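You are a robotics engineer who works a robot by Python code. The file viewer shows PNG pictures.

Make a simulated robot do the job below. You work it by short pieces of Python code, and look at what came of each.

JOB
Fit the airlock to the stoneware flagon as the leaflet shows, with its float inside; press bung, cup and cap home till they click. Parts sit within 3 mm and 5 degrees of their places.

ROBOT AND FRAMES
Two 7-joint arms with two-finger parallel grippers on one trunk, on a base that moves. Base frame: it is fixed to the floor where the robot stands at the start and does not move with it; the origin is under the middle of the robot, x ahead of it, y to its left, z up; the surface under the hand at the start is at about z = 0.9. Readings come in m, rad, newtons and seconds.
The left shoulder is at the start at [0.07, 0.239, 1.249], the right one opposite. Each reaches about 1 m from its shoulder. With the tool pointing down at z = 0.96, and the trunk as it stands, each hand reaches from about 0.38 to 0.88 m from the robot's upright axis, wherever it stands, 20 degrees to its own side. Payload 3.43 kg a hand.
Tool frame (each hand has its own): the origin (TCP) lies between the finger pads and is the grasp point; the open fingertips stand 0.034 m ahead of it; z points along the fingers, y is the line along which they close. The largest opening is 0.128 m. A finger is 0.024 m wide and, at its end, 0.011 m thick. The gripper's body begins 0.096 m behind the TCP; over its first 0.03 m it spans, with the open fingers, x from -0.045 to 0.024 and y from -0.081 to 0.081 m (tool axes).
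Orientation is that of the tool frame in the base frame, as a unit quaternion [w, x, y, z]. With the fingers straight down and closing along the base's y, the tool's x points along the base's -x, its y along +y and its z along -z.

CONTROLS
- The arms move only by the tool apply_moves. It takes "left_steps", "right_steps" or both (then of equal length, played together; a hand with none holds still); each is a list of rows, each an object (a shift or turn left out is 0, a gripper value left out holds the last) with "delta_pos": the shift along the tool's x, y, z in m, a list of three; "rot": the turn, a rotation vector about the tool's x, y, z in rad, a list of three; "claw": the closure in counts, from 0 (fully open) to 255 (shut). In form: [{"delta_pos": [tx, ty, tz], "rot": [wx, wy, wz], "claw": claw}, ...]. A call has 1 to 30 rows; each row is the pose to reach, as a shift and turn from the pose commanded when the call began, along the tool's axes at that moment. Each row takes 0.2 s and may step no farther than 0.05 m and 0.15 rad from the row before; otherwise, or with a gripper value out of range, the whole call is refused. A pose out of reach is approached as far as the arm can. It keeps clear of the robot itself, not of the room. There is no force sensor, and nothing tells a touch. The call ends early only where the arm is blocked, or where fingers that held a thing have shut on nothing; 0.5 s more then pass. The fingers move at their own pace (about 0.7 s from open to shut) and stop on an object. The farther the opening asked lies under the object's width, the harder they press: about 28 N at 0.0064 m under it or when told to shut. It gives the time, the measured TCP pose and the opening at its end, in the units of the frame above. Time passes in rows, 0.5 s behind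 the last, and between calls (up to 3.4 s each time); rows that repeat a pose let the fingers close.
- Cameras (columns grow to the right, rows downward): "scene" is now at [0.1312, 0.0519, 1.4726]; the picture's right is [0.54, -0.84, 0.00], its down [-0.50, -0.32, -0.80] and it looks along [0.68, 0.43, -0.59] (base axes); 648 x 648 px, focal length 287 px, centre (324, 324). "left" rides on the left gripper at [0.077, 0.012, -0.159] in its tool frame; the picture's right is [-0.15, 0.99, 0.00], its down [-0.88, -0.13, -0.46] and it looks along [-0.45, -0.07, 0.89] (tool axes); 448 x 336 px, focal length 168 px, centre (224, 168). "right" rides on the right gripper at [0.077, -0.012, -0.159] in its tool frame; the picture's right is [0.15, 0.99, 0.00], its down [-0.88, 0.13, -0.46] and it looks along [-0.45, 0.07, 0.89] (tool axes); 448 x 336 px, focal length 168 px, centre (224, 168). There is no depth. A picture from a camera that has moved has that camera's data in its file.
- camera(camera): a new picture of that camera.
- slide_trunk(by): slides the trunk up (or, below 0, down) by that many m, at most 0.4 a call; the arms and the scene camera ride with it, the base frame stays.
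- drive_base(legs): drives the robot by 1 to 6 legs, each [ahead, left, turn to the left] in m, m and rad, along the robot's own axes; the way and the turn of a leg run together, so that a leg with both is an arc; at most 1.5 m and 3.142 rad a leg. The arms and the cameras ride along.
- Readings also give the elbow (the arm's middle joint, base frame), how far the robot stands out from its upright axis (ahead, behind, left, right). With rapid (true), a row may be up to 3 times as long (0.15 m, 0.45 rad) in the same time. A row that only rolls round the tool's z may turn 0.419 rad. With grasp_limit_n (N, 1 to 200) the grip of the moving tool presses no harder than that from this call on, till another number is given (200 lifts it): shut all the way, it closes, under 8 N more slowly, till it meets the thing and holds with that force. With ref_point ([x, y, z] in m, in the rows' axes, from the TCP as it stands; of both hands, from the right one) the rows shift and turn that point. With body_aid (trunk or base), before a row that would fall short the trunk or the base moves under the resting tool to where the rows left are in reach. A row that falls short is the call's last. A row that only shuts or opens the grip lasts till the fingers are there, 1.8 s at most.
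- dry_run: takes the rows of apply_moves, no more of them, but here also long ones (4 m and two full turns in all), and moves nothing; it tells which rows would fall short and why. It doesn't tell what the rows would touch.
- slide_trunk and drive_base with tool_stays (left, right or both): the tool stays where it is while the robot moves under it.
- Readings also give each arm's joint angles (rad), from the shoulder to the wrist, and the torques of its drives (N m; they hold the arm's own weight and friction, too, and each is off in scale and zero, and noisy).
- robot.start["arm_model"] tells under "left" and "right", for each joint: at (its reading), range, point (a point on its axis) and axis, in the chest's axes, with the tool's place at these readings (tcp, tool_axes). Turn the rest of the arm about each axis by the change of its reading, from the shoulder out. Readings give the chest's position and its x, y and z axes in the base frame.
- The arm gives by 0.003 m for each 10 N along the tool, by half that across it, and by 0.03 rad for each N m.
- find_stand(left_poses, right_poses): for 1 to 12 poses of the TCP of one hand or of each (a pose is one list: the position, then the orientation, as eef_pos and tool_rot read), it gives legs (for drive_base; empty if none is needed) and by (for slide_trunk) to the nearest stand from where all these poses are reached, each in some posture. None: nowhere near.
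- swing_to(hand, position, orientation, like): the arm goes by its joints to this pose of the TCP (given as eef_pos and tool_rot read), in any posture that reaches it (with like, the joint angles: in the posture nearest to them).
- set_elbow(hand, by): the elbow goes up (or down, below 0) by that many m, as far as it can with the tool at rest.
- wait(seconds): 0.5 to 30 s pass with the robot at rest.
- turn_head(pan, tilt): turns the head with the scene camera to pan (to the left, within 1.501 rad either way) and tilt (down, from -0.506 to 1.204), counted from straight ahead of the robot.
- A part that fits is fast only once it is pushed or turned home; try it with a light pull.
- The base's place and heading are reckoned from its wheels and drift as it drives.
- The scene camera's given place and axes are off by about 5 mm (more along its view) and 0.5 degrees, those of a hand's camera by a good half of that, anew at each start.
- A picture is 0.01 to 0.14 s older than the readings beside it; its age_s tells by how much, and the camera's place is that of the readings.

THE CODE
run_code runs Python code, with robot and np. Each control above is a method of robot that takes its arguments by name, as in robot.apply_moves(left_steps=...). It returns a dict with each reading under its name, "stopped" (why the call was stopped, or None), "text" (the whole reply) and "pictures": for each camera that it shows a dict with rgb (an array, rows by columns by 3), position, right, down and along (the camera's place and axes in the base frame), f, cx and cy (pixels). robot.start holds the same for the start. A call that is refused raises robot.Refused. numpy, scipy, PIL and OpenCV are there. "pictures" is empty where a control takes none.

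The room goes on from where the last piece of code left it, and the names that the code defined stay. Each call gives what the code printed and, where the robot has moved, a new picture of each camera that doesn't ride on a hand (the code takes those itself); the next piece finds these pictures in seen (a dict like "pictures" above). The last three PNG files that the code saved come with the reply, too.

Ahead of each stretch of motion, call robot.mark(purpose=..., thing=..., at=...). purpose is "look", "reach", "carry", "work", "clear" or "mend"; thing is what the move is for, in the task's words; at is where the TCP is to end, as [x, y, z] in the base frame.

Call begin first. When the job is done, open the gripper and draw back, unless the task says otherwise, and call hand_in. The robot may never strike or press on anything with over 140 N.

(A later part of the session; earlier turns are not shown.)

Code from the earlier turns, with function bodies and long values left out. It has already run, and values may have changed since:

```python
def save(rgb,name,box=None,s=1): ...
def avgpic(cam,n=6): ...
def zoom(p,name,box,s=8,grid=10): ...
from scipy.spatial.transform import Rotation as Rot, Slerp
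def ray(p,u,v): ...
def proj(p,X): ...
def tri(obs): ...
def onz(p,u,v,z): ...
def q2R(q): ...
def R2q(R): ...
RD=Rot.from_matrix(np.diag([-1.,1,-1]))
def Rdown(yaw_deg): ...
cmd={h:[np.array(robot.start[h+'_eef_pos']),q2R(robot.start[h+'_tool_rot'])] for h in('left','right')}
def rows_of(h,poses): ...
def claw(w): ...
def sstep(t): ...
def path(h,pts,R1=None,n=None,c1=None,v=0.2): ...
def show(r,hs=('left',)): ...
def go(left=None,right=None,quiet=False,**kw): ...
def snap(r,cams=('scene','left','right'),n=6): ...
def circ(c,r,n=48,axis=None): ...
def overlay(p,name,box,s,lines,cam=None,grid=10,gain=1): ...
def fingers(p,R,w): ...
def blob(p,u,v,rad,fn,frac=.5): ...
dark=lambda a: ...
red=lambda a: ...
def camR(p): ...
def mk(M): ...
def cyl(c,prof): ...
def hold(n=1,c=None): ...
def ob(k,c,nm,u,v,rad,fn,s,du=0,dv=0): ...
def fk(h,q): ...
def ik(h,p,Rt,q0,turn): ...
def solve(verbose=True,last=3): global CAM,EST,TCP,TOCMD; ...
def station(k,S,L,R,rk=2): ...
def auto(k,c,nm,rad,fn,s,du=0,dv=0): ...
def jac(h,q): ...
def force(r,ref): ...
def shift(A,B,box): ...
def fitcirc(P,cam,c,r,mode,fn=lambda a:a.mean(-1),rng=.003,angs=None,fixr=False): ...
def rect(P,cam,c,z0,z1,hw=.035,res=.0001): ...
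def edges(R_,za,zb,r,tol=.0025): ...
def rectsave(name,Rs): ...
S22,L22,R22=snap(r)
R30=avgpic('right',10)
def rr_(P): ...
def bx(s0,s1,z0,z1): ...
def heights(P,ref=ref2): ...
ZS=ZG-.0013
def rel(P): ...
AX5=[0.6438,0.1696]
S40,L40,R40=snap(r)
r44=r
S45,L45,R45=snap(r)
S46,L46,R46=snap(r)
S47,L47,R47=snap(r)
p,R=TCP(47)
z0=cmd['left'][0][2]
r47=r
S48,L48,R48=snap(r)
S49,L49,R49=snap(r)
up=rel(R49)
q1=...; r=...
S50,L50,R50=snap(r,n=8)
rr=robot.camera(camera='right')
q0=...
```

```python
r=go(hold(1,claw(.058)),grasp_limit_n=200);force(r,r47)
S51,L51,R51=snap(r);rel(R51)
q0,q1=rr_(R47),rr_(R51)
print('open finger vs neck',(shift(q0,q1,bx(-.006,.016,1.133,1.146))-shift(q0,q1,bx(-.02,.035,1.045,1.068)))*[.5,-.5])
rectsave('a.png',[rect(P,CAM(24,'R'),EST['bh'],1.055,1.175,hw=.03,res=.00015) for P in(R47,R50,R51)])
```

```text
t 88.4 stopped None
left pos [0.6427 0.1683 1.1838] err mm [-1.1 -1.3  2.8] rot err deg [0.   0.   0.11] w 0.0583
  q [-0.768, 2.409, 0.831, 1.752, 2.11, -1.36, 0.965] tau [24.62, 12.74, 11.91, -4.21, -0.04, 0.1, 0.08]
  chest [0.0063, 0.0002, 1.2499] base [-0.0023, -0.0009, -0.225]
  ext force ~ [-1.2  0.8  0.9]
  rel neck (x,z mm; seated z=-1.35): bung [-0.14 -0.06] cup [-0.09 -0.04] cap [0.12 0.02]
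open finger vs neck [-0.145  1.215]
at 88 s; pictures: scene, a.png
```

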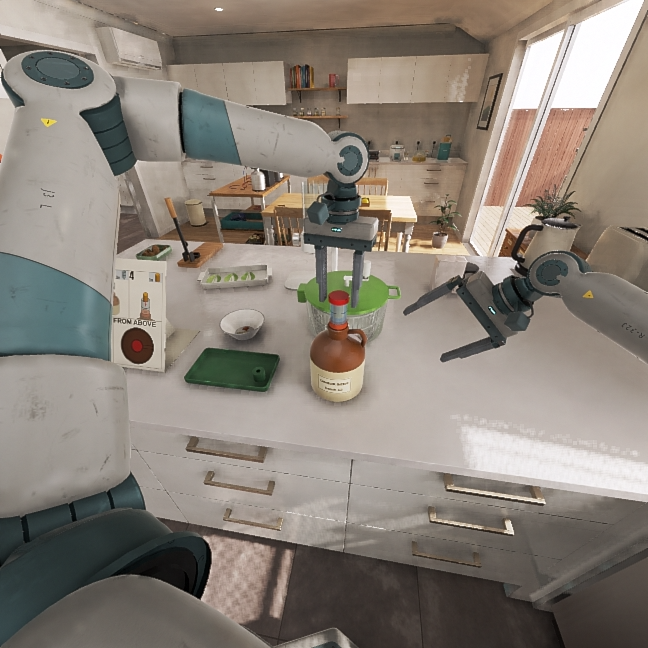

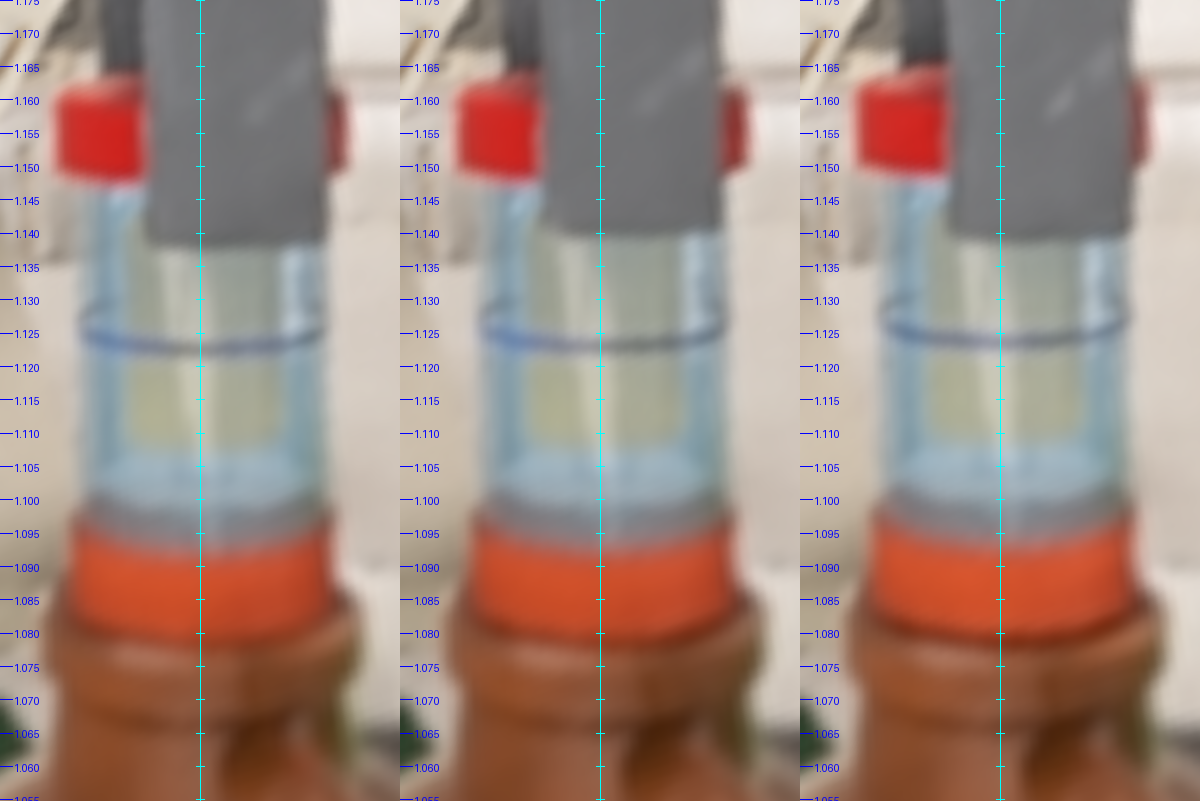

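```python
th=40
RT=Rot.from_euler('y',-th,degrees=True)*RD
print(RT.as_matrix().round(2))
corner=RT.apply([.012,0,.034]);print(corner)
PG=np.array([0.6441,0.1695,1.0905])-corner;print(PG)
P_=path('left',[PG],RT,n=9,c1=claw(.058))
print(robot.dry_run(left_steps=rows_of('left',P_+[(PG+[0,0,.07],RT),(PG-[0,0,.014],RT),(PG+[-.08,0,.09],RT)]))['text'])
print(ik('left',PG,RT,r['left_joint angles'],-12.9))
```

```text
[[-0.77  0.    0.64]
 [ 0.    1.    0.  ]
 [-0.64  0.   -0.77]]
[ 0.01266225  0.         -0.03375896]
[0.63143775 0.1695     1.12425896]
every row is in reach
(array([-0.92,  2.2 ,  0.94,  2.35,  1.05, -1.28,  1.71]), np.float64(0.0))
at 88 s; pictures: scene
```

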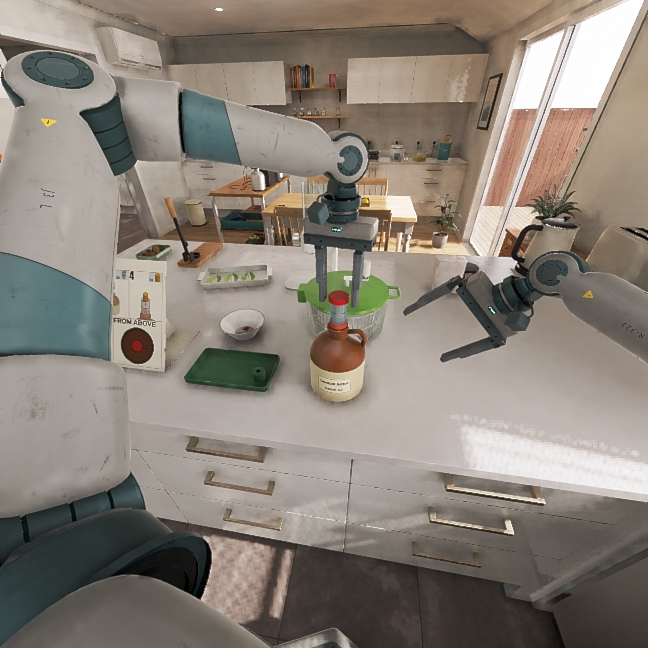

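```python
robot.mark(purpose='mend',thing='bung',at=PG.tolist())
P_=path('left',[PG],RT,n=11)
P_=[(p,R,claw(np.interp(i,[0,7,10],[.072,.072,.054]))) for i,(p,R,_) in enumerate(P_)]
r=go(P_);r52=r
S52,L52,R52=snap(r);station(52,S52,L52,R52);solve(False)
ax=np.array([0.6438,0.1696,0])
Ms=cyl(ax,[(1.0855,.024),(1.0869,.0195),(1.0993,.0195),(1.1505,.0222),(1.1625,.0222)])+fingers(*TCP(52),.054)
overlay(L52,'b.png',(170,120,280,235),9,Ms,CAM(52,'L'))
rectsave('a.png',[rect(P,CAM(24,'R'),EST['bh'],1.06,1.175,hw=.05,res=.00012) for P in(R52,)])
```

```text
t 90.9 stopped None
left pos [0.6305 0.1682 1.1271] err mm [-0.9 -1.3  2.8] rot err deg [0.03 0.38 0.25] w 0.0542
  q [-0.716, 2.325, 0.677, 2.363, 1.065, -1.112, 1.822] tau [20.47, 13.97, 10.25, -2.69, -0.61, -0.32, 0.12]
  chest [0.0061, 0.0008, 1.2502] base [-0.0023, -0.0009, -0.225]
at 91 s; pictures: scene, b.png, a.png
```

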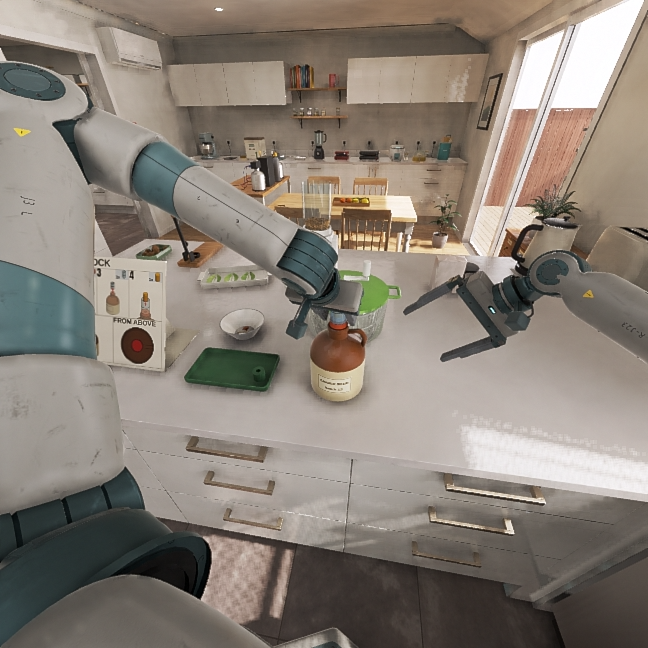

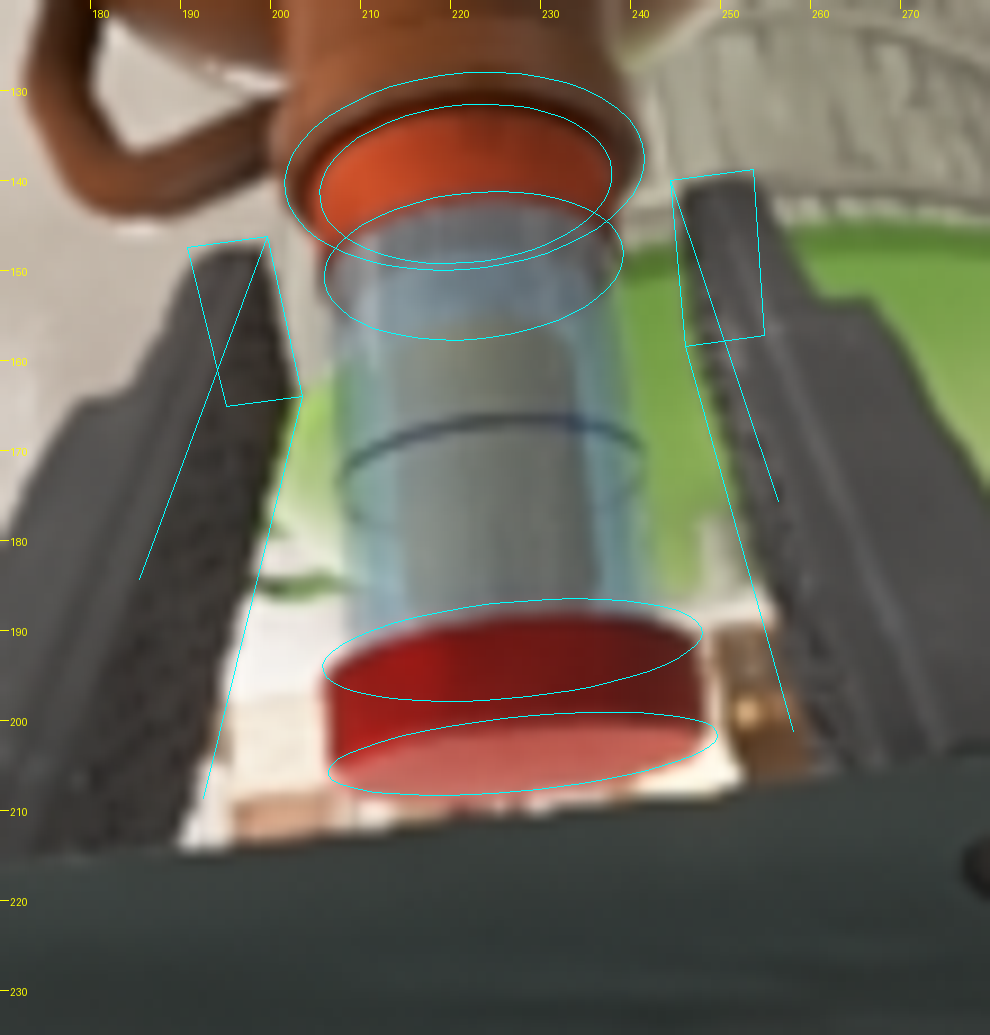

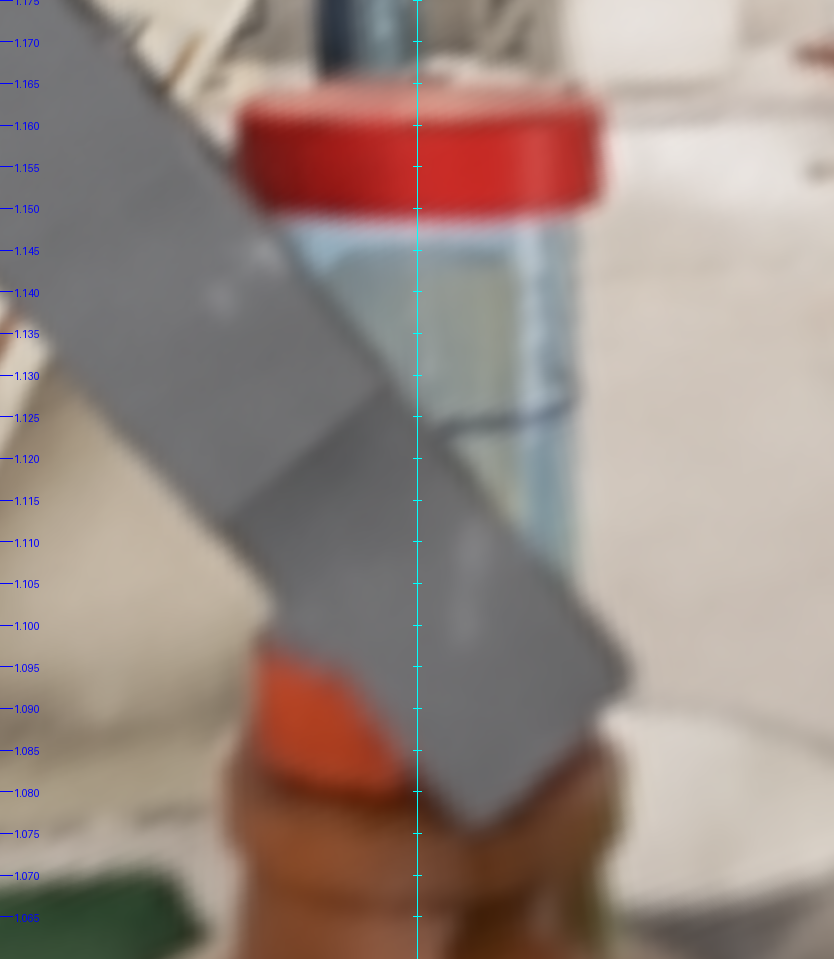

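```python
v=rect(L52,CAM(52,'L'),ax,1.065,1.17,hw=.045,res=.0001)
rectsave('a.png',[v]);print(v[3],TCP(52)[0])
print('lip',edges(v,1.076,1.083,.024),'| bung',edges(v,1.09,1.097,.0195),'| cup',edges(v,1.105,1.12,.0187),edges(v,1.13,1.145,.0187),'| cap',edges(v,1.153,1.16,.0222))
```

```text
[-0.06973634 -0.99756546  0.        ] [0.63103526 0.16944803 1.1235059 ]
lip centre 1.10 width 50.7 | bung centre 0.55 width 40.0 | cup centre 0.85 width 37.0 centre 0.60 width 37.3 | cap centre 0.40 width 43.7
at 91 s; pictures: a.png
```

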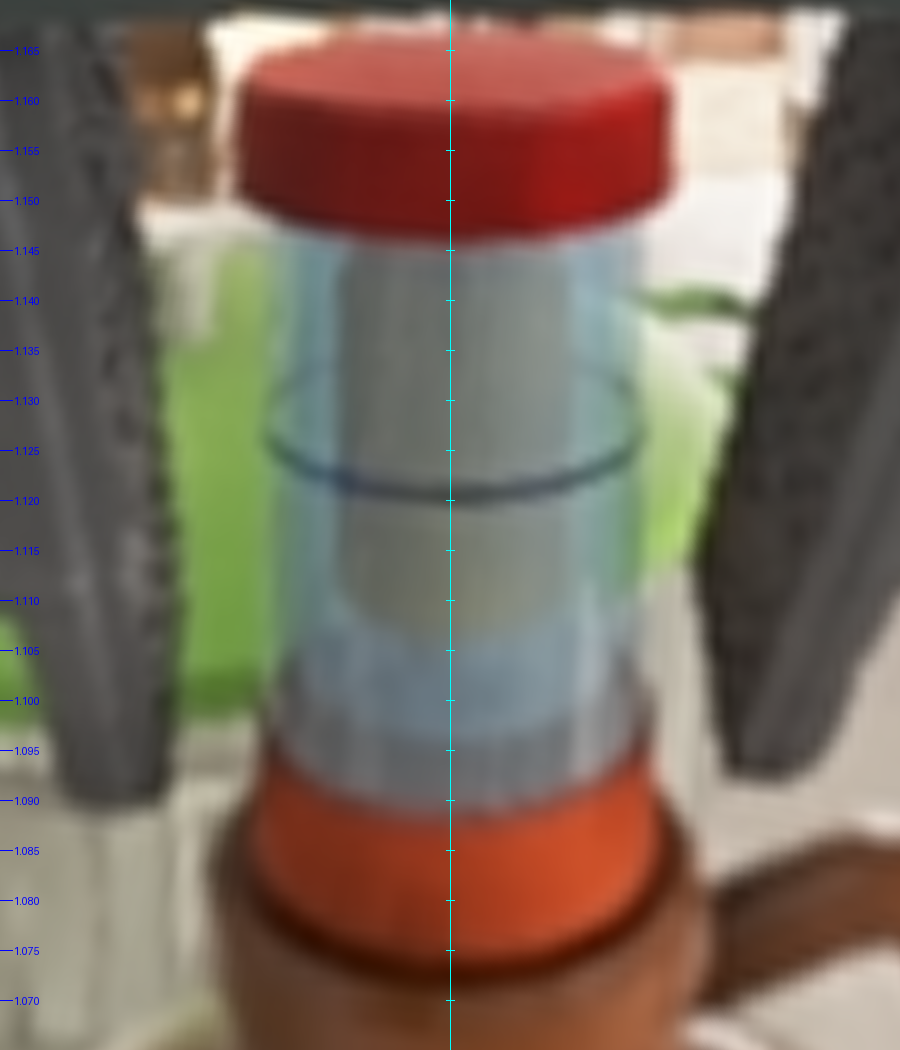

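```python
PG2=PG+[0,-.0009,0]
robot.mark(purpose='mend',thing='bung',at=(PG2+[0,0,.045]).tolist())
r=go([(PG2,RT,claw(.048)),(PG2,RT,255)]);force(r,r52)
S53,L53,R53=snap(r)
assert .036<r['left_gripper_width']<.0395
r=go(path('left',[PG2+[0,0,.045]],n=5));force(r,r52);r54=r
S54,L54,R54=snap(r)
rectsave('a.png',[rect(P,CAM(24,'R'),EST['bh'],1.06,1.2,hw=.045,res=.00014) for P in(R53,R54)])
zoom(L53,'b.png',(170,90,280,220),8);zoom(L54,'c.png',(170,90,280,220),8)
v=rect(R54,CAM(24,'R'),EST['bh'],1.06,1.2)
print('neck',edges(v,1.076,1.081,.024),'plug',edges(v,1.113,1.119,.0135),'cap',edges(v,1.195,1.198,.022))
```

```text
t 92.2 stopped None
left pos [0.6295 0.1688 1.1272] err mm [-1.9  0.2  2.9] rot err deg [0.14 0.23 0.29] w 0.0383
  q [-0.717, 2.33, 0.679, 2.363, 1.063, -1.114, 1.829] tau [20.36, 13.77, 11.05, -3.64, -0.54, 0.03, 0.16]
  chest [0.0061, 0.0009, 1.2502] base [-0.0023, -0.0009, -0.225]
  ext force ~ [-0.9  1.4  0.6]
t 93.8 stopped None
left pos [0.629  0.1679 1.1714] err mm [-2.4 -0.7  2.1] rot err deg [0.03 0.23 0.25] w 0.0383
  q [-0.62, 2.323, 0.709, 2.332, 1.21, -1.117, 1.719] tau [20.96, 13.59, 10.58, -3.76, -0.5, -0.04, 0.04]
  chest [0.0062, 0.0009, 1.2499] base [-0.0023, -0.0009, -0.225]
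  ext force ~ [-0.6  0.9  0.2]
neck centre 0.70 width 47.9 plug centre 0.35 width 25.0 cap centre 0.00 width 39.1
at 94 s; pictures: scene, a.png, b.png, c.png
```

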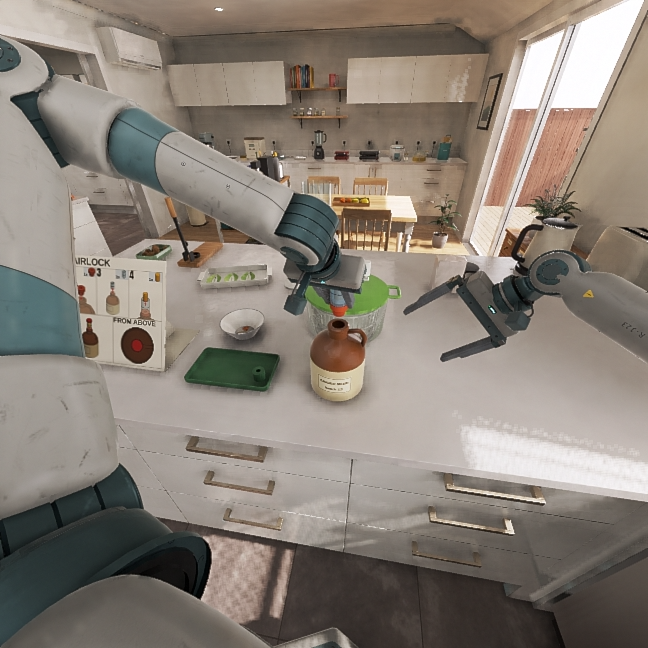

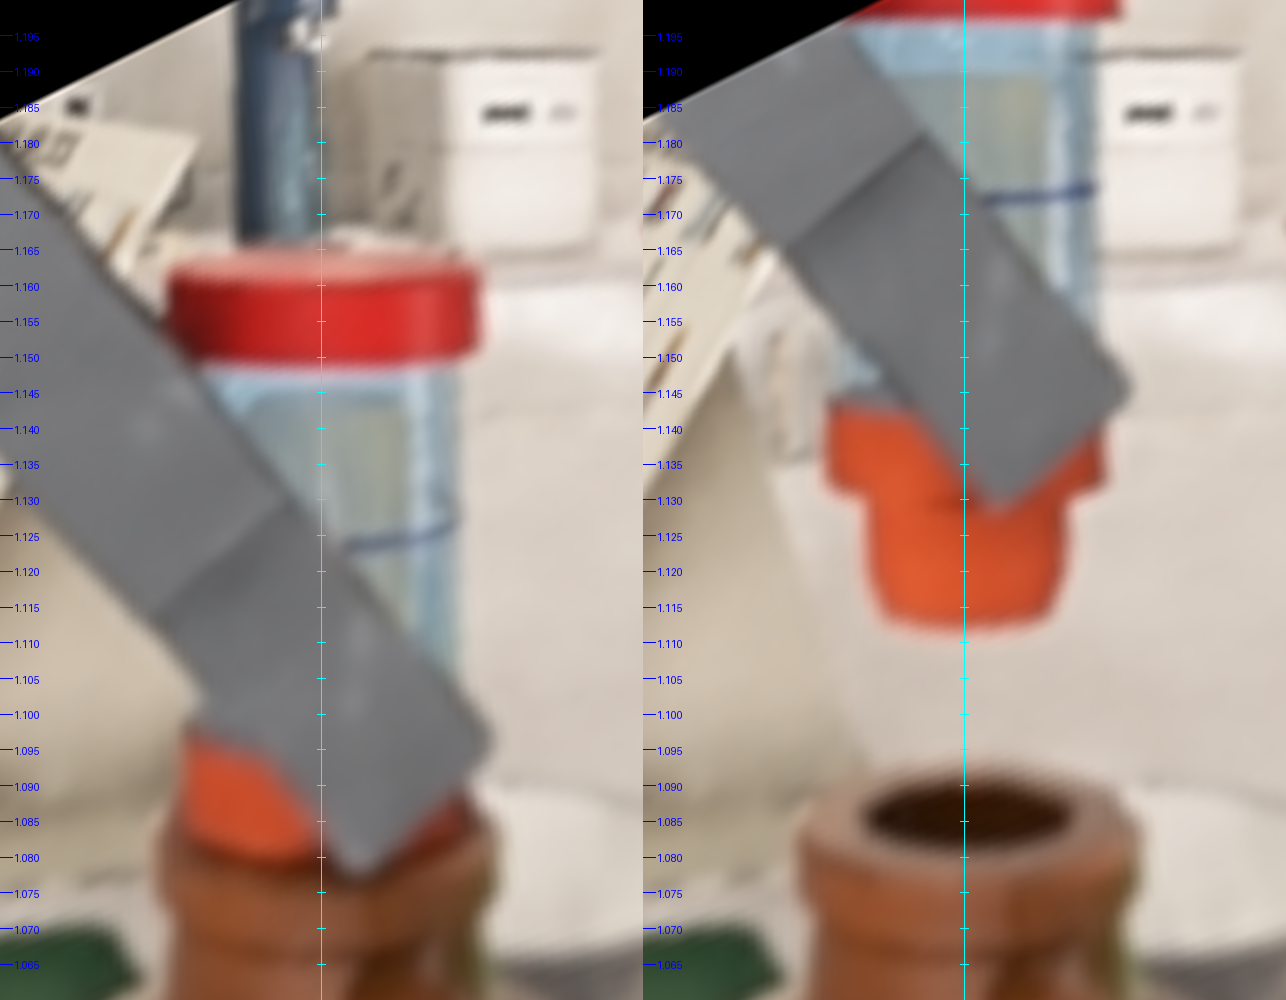

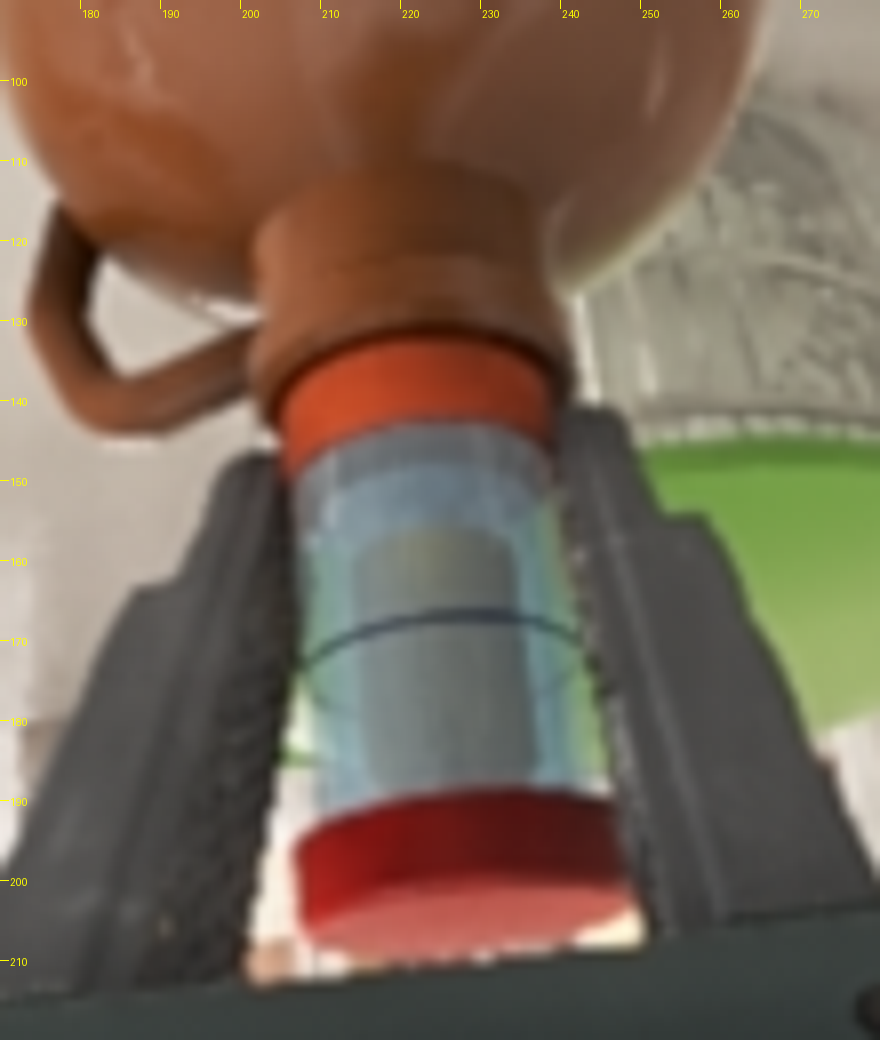

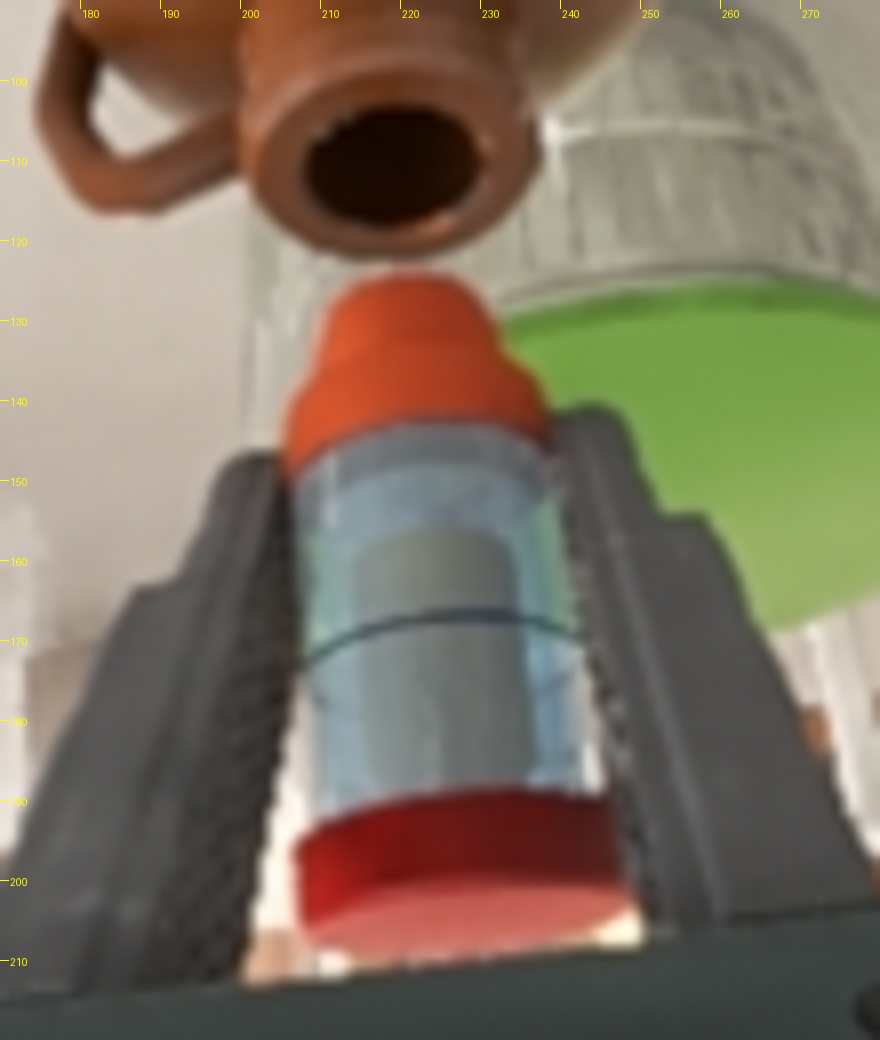

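```python
SEAT=PG2+[0,0,-.0014];DN=np.array([.00006,0,-.000243])
q53=rr_(R53)
def rel2(Rp,Lp):
    q=rr_(Rp);f=lambda b:shift(q53,q,b)*[.5,-.5];nk=f(bx(-.02,.035,1.045,1.068))
    o=[(f(b)-nk).round(2) for b in(bx(.008,.023,1.119,1.132),bx(-.01,.026,1.145,1.156),bx(.018,.028,1.088,1.104))]
    fl=shift(L53,Lp,(172,100,262,128));st=shift(L53,Lp,(210,140,238,200))
    print('  rel neck mm (seated z=-1.35): cup',o[0],'cap',o[1],'finger',o[2],'| left cam px: flagon',fl,'stack',st);return o[1][1]
robot.mark(purpose='mend',thing='bung',at=(SEAT+DN*30).tolist())
r=go(path('left',[PG2+[0,0,.001]],n=7));force(r,r54)
r=go(path('left',[SEAT,SEAT+DN*30],n=6));force(r,r54)
S55,L55,R55=snap(r);rel2(R55,L55)
robot.mark(purpose='work',thing='bung (light pull)',at=(SEAT-DN*6).tolist())
r=go(path('left',[SEAT-DN*6],n=7));force(r,r54)
S56,L56,R56=snap(r);rel2(R56,L56)
rectsave('a.png',[rect(P,CAM(24,'R'),EST['bh'],1.055,1.175,hw=.035,res=.00015) for P in(R53,R55,R56)])
```

```text
t 95.6 stopped None
left pos [0.6285 0.1686 1.1291] err mm [-2.9  0.   3.8] rot err deg [0.03 0.23 0.25] w 0.0383
  q [-0.712, 2.327, 0.681, 2.363, 1.07, -1.115, 1.822] tau [20.1, 12.27, 10.28, -2.88, -0.6, -0.21, 0.09]
  chest [0.0061, 0.0008, 1.2499] base [-0.0023, -0.0009, -0.225]
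  ext force ~ [ 0.2 -0.7  0.3]
t 97.0 stopped None
left pos [0.6299 0.1676 1.1247] err mm [-3.3 -1.   9.1] rot err deg [ 0.28 -0.13  0.23] w 0.0383
  q [-0.728, 2.33, 0.679, 2.363, 1.045, -1.117, 1.836] tau [11.85, 12.23, 5.54, -1.57, 0.42, 1.73, 0.18]
  chest [0.0024, -0.0003, 1.2486] base [-0.0023, -0.0008, -0.223]
  ext force ~ [-7.3  5.5 20. ]
  rel neck mm (seated z=-1.35): cup [ 0.11 -1.36] cap [ 0.27 -1.48] finger [ 0.13 -1.3 ] | left cam px: flagon [-0.53  0.49] stack [0.15 0.28]
t 98.5 stopped None
left pos [0.6301 0.1677 1.1248] err mm [-1.  -0.9  0.5] rot err deg [0.   0.38 0.  ] w 0.0383
  q [-0.717, 2.328, 0.677, 2.365, 1.061, -1.114, 1.829] tau [23.35, 14.66, 13.43, -3.82, -1.03, 0.26, 0.1]
  chest [0.0051, -0.0001, 1.2486] base [-0.0022, -0.0009, -0.225]
  ext force ~ [ 2.1  2.1 -5.9]
  rel neck mm (seated z=-1.35): cup [-0.13 -1.25] cap [-0.03 -1.44] finger [-0.28 -1.36] | left cam px: flagon [-0.31  0.75] stack [0.08 0.11]
at 98 s; pictures: scene, a.png
```

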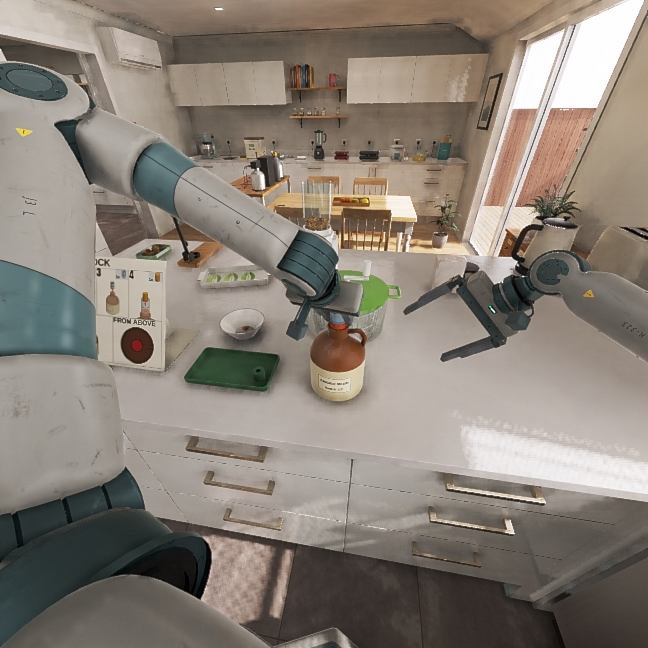

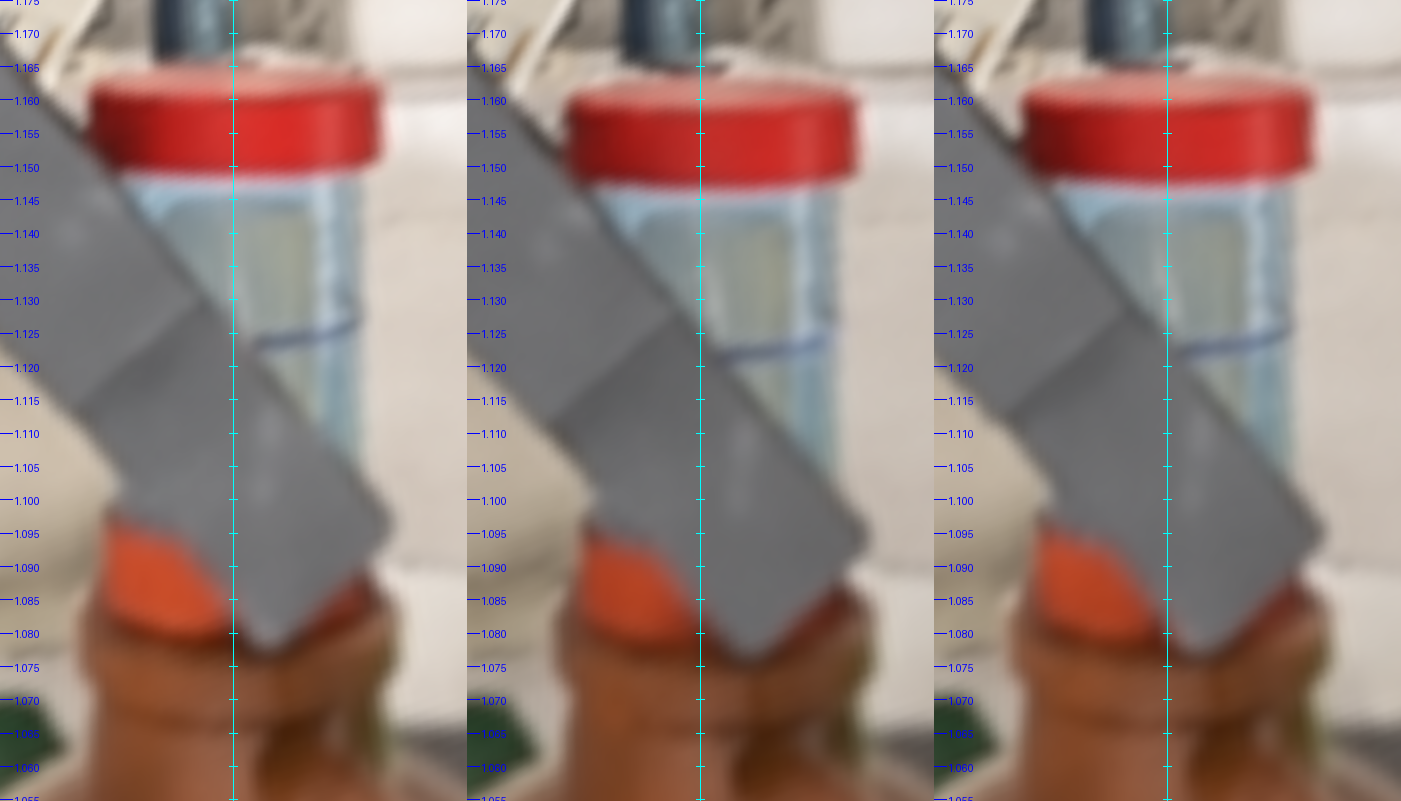

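```python
E=SEAT+[-.075,.05,.10]
robot.mark(purpose='clear',thing='bung',at=E.tolist())
r=go([(SEAT+DN*1,RT,None),(SEAT+DN*2,RT,None),(SEAT+DN*2,RT,claw(.068))])
S57,L57,R57=snap(r);rel2(R57,L57)
assert r['left_gripper_width']>.06
P_=path('left',[SEAT+[-.065,0,.06],E],c1=0,n=7)
print([(q[0]-SEAT).round(3) for q in P_])
t=robot.dry_run(left_steps=rows_of('left',P_))['text'];print(t)
if 'every row' in t and rel2(R57,L57)<-1.1:
    r=go(P_)
    S58,L58,R58=snap(r);rel(R58)
    rectsave('a.png',[rect(P,CAM(24,'R'),EST['bh'],1.055,1.175,hw=.035,res=.00012) for P in(R30,R58)])
    save(L58['rgb'][::-1,::-1],'b.png',None,2.5)
```

```text
t 99.5 stopped None
left pos [0.631  0.1671 1.1239] err mm [-0.6 -1.5  1.5] rot err deg [0.   0.38 0.  ] w 0.0678
  q [-0.719, 2.328, 0.677, 2.363, 1.061, -1.11, 1.827] tau [19.73, 12.7, 9.92, -2.84, -0.53, -0.17, 0.13]
  chest [0.0047, -0.0005, 1.2488] base [-0.0023, -0.0009, -0.225]
  rel neck mm (seated z=-1.35): cup [ 0.06 -0.97] cap [ 0.04 -1.18] finger [ 3.96 -6.74] | left cam px: flagon [0.6  0.61] stack [ 0.96 -0.18]
[array([-0.006,  0.   ,  0.005]), array([-0.021,  0.   ,  0.019]), array([-0.042,  0.001,  0.039]), array([-0.061,  0.009,  0.062]), array([-0.07 ,  0.028,  0.082]), array([-0.074,  0.044,  0.095]), array([-0.075,  0.05 ,  0.1  ])]
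every row is in reach
  rel neck mm (seated z=-1.35): cup [ 0.06 -0.97] cap [ 0.04 -1.18] finger [ 3.96 -6.74] | left cam px: flagon [0.6  0.61] stack [ 0.96 -0.18]
t 101.3 stopped None
left pos [0.5541 0.2166 1.2263] err mm [-2.3 -2.   3.4] rot err deg [ 0.19  0.12 -0.18] w 0.1282
  q [-0.333, 2.154, 0.684, 2.489, 1.398, -1.232, 1.581] tau [13.51, 19.31, 9.35, -4.2, -0.57, -0.02, 0.05]
  chest [0.0053, -0.0008, 1.2498] base [-0.0023, -0.0009, -0.225]
  rel neck (x,z mm; seated z=-1.35): bung [-0.15 -1.08] cup [-0.06 -1.16] cap [ 0.12 -1.2 ]
at 101 s; pictures: scene, a.png, b.png
```

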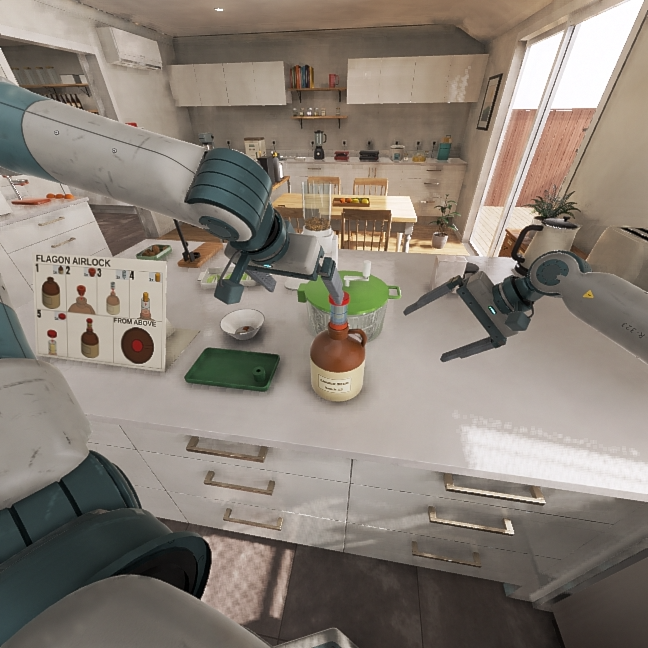

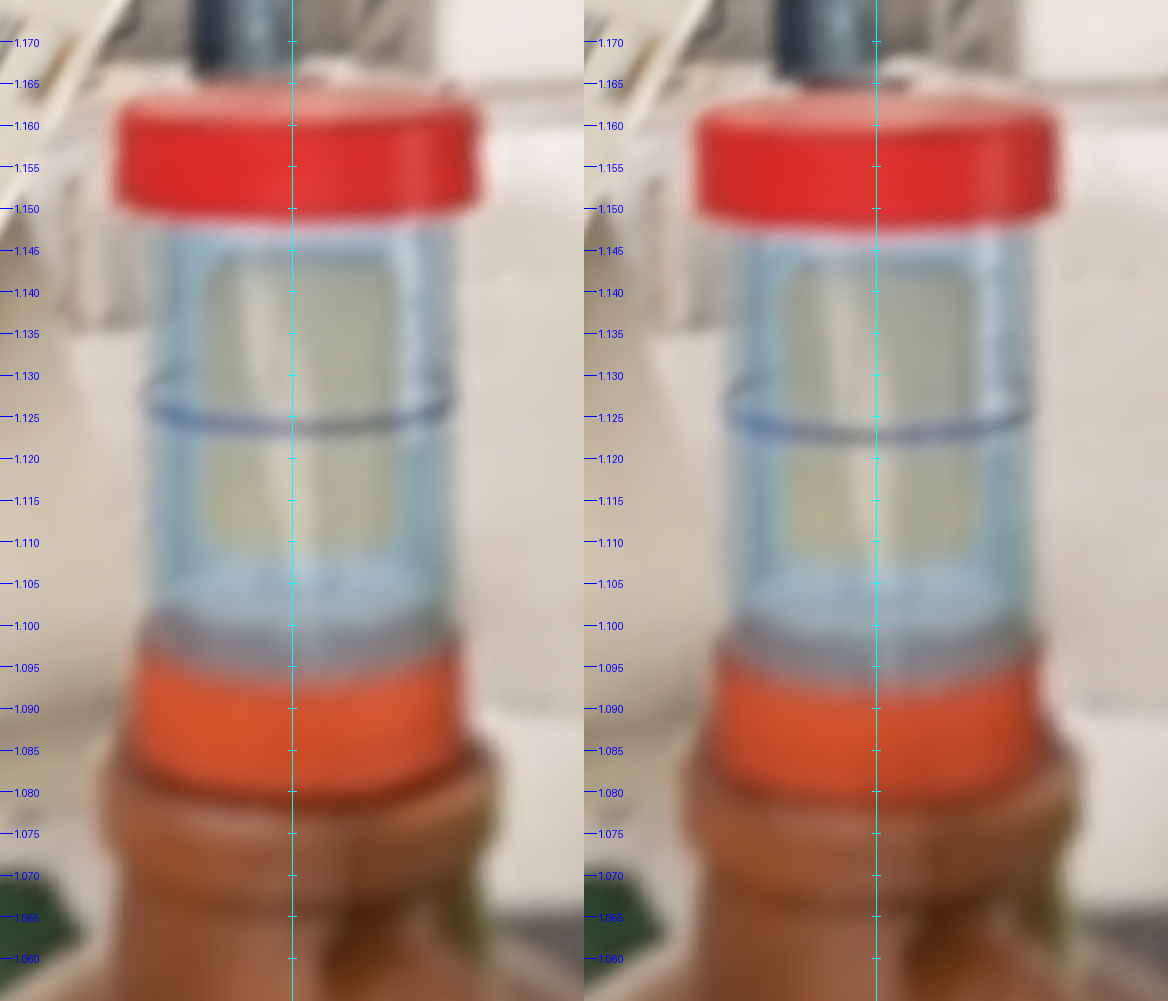

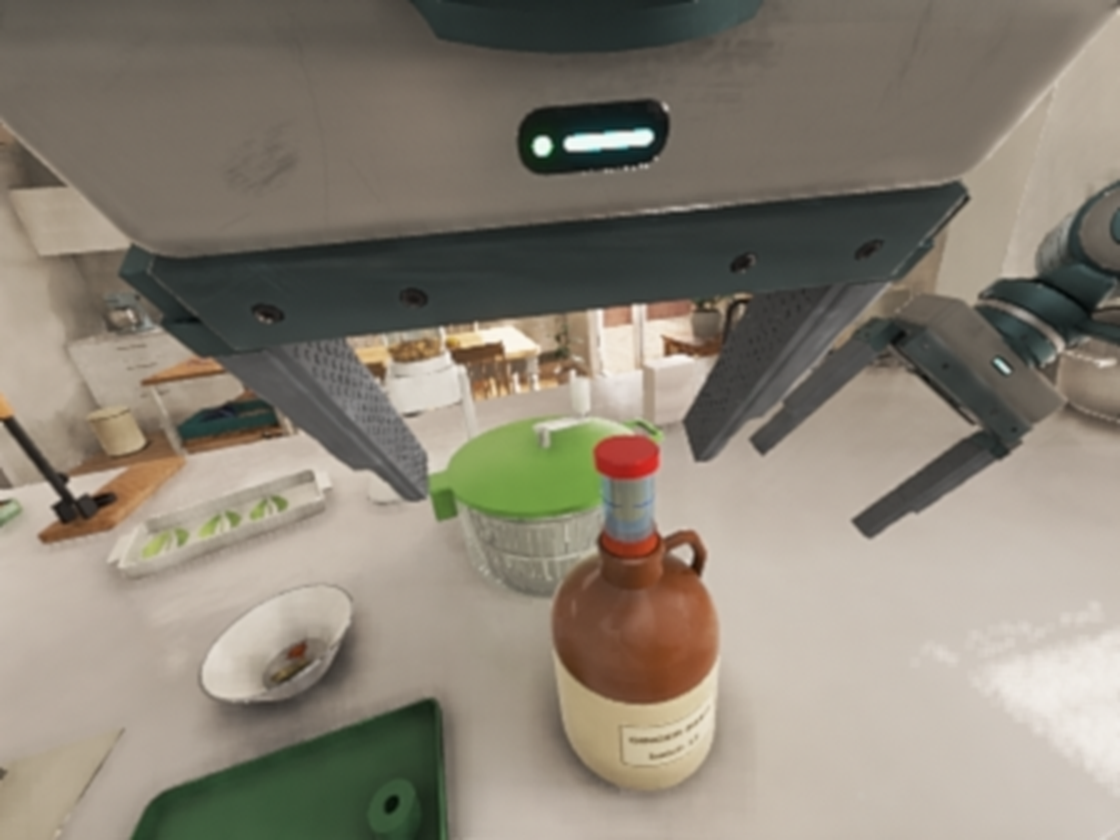

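```python
E2=[0.555,0.30,1.30]
P_=path('left',[E2],n=6)
t=robot.dry_run(left_steps=rows_of('left',P_))['text'];print(t)
assert 'every row' in t
robot.mark(purpose='clear',thing='airlock',at=E2)
r=go(P_)
r=robot.wait(seconds=2)
S59,L59,R59=snap(r)
for n,P in(('R22 (held earlier)',R22),('R58',R58),('R59 now',R59)): print(n,end='');rel(P)
q0,q1=rr_(R22),rr_(R59)
for n,b in(('neck',bx(-.02,.035,1.045,1.068)),('lip',bx(.0215,.032,1.065,1.085)),('bung foot',bx(-.018,.018,1.074,1.085)),('bung/cup',bx(-.026,.026,1.088,1.1)),('line',bx(-.023,.023,1.115,1.132)),('float foot',bx(-.014,.016,1.104,1.116))):
    print(n,'vs R22',shift(q0,q1,b)*[.5,-.5])
a=rect(R59,CAM(24,'R'),EST['bh'],1.065,1.18);b=rect(S59,CAM(24,'S'),EST['bh'],1.065,1.18)
rectsave('a.png',[a,b])
for n,v in(('R',a),('S',b)):
    print(n,'| neck',edges(v,1.076,1.081,.024),'| bung',edges(v,1.090,1.095,.02),'| cup',edges(v,1.13,1.14,.019),'| cap',edges(v,1.151,1.158,.022))
    y=(np.repeat((v[0][...,0]-v[0][...,2])[...,None],3,-1),)+v[1:]
    print('   float low',edges(y,1.110,1.118,.012,.004),'high',edges(y,1.131,1.139,.012,.004))
```

```text
every row is in reach
t 102.9 stopped None
left pos [0.552  0.2986 1.3031] err mm [-3.  -1.4  3.1] rot err deg [-0.15  0.23  0.07] w 0.1282
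  q [-0.061, 1.943, 0.663, 2.33, 1.609, -1.421, 1.175] tau [9.84, 26.58, 9.96, -4.37, -0.58, 0.34, 0.21]
  chest [0.0058, 0.0014, 1.2488] base [-0.0023, -0.0009, -0.225]
R22 (held earlier)  rel neck (x,z mm; seated z=-1.35): bung [-0.32 -1.35] cup [ 0.89 -1.98] cap [-5.12 -1.51]
R58  rel neck (x,z mm; seated z=-1.35): bung [-0.15 -1.08] cup [-0.06 -1.16] cap [ 0.12 -1.2 ]
R59 now  rel neck (x,z mm; seated z=-1.35): bung [-0.15 -1.06] cup [-0.1  -1.16] cap [ 0.07 -1.09]
neck vs R22 [ 0.15  -0.345]
lip vs R22 [ 0.125 -0.21 ]
bung foot vs R22 [ 0.19 -0.21]
bung/cup vs R22 [ 0.395 -0.355]
line vs R22 [ 1.125 -0.275]
float foot vs R22 [ 0.01  -0.075]
R | neck centre 0.90 width 47.9 | bung centre 0.50 width 39.1 | cup centre 1.45 width 36.0 | cap centre 0.40 width 43.5
   float low centre 0.75 width 23.4 high centre 0.80 width 23.3
S | neck centre 0.10 width 48.1 | bung centre 0.70 width 42.5 | cup centre -0.50 width 38.9 | cap centre 0.00 width 43.1
   float low centre 3.00 width 25.9 high centre 0.85 width 21.8
at 105 s; pictures: scene, a.png
```

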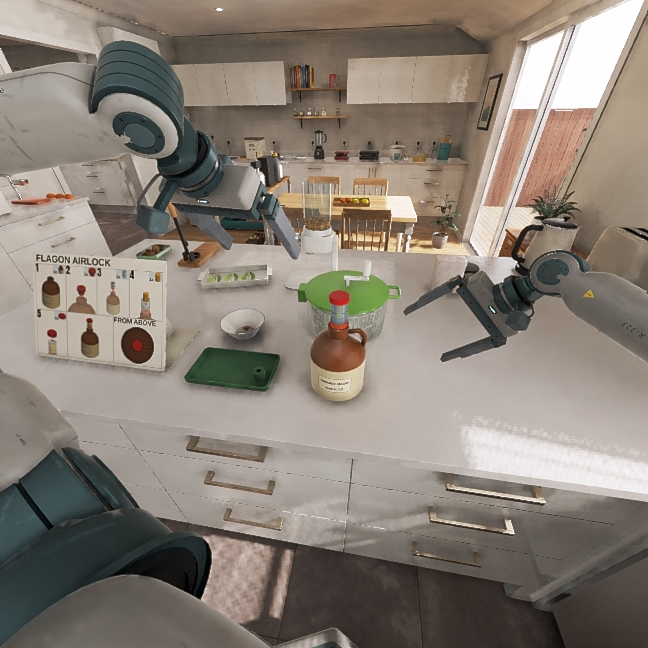

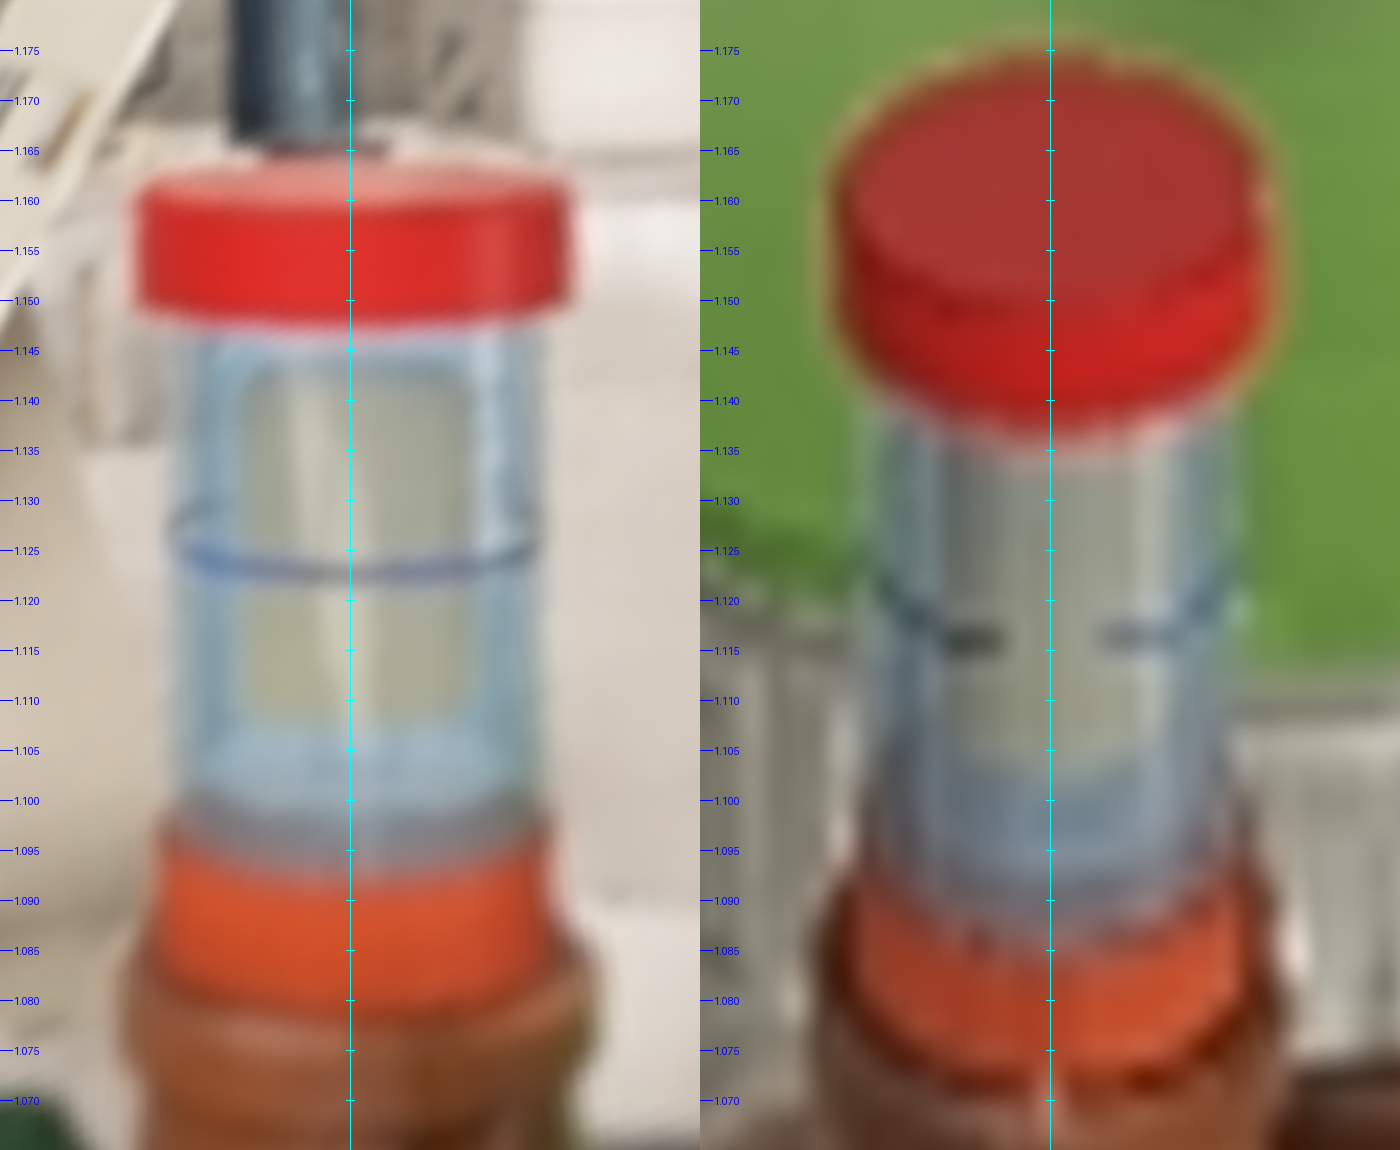

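Request:
hand_in()

```text
Handed in.
```

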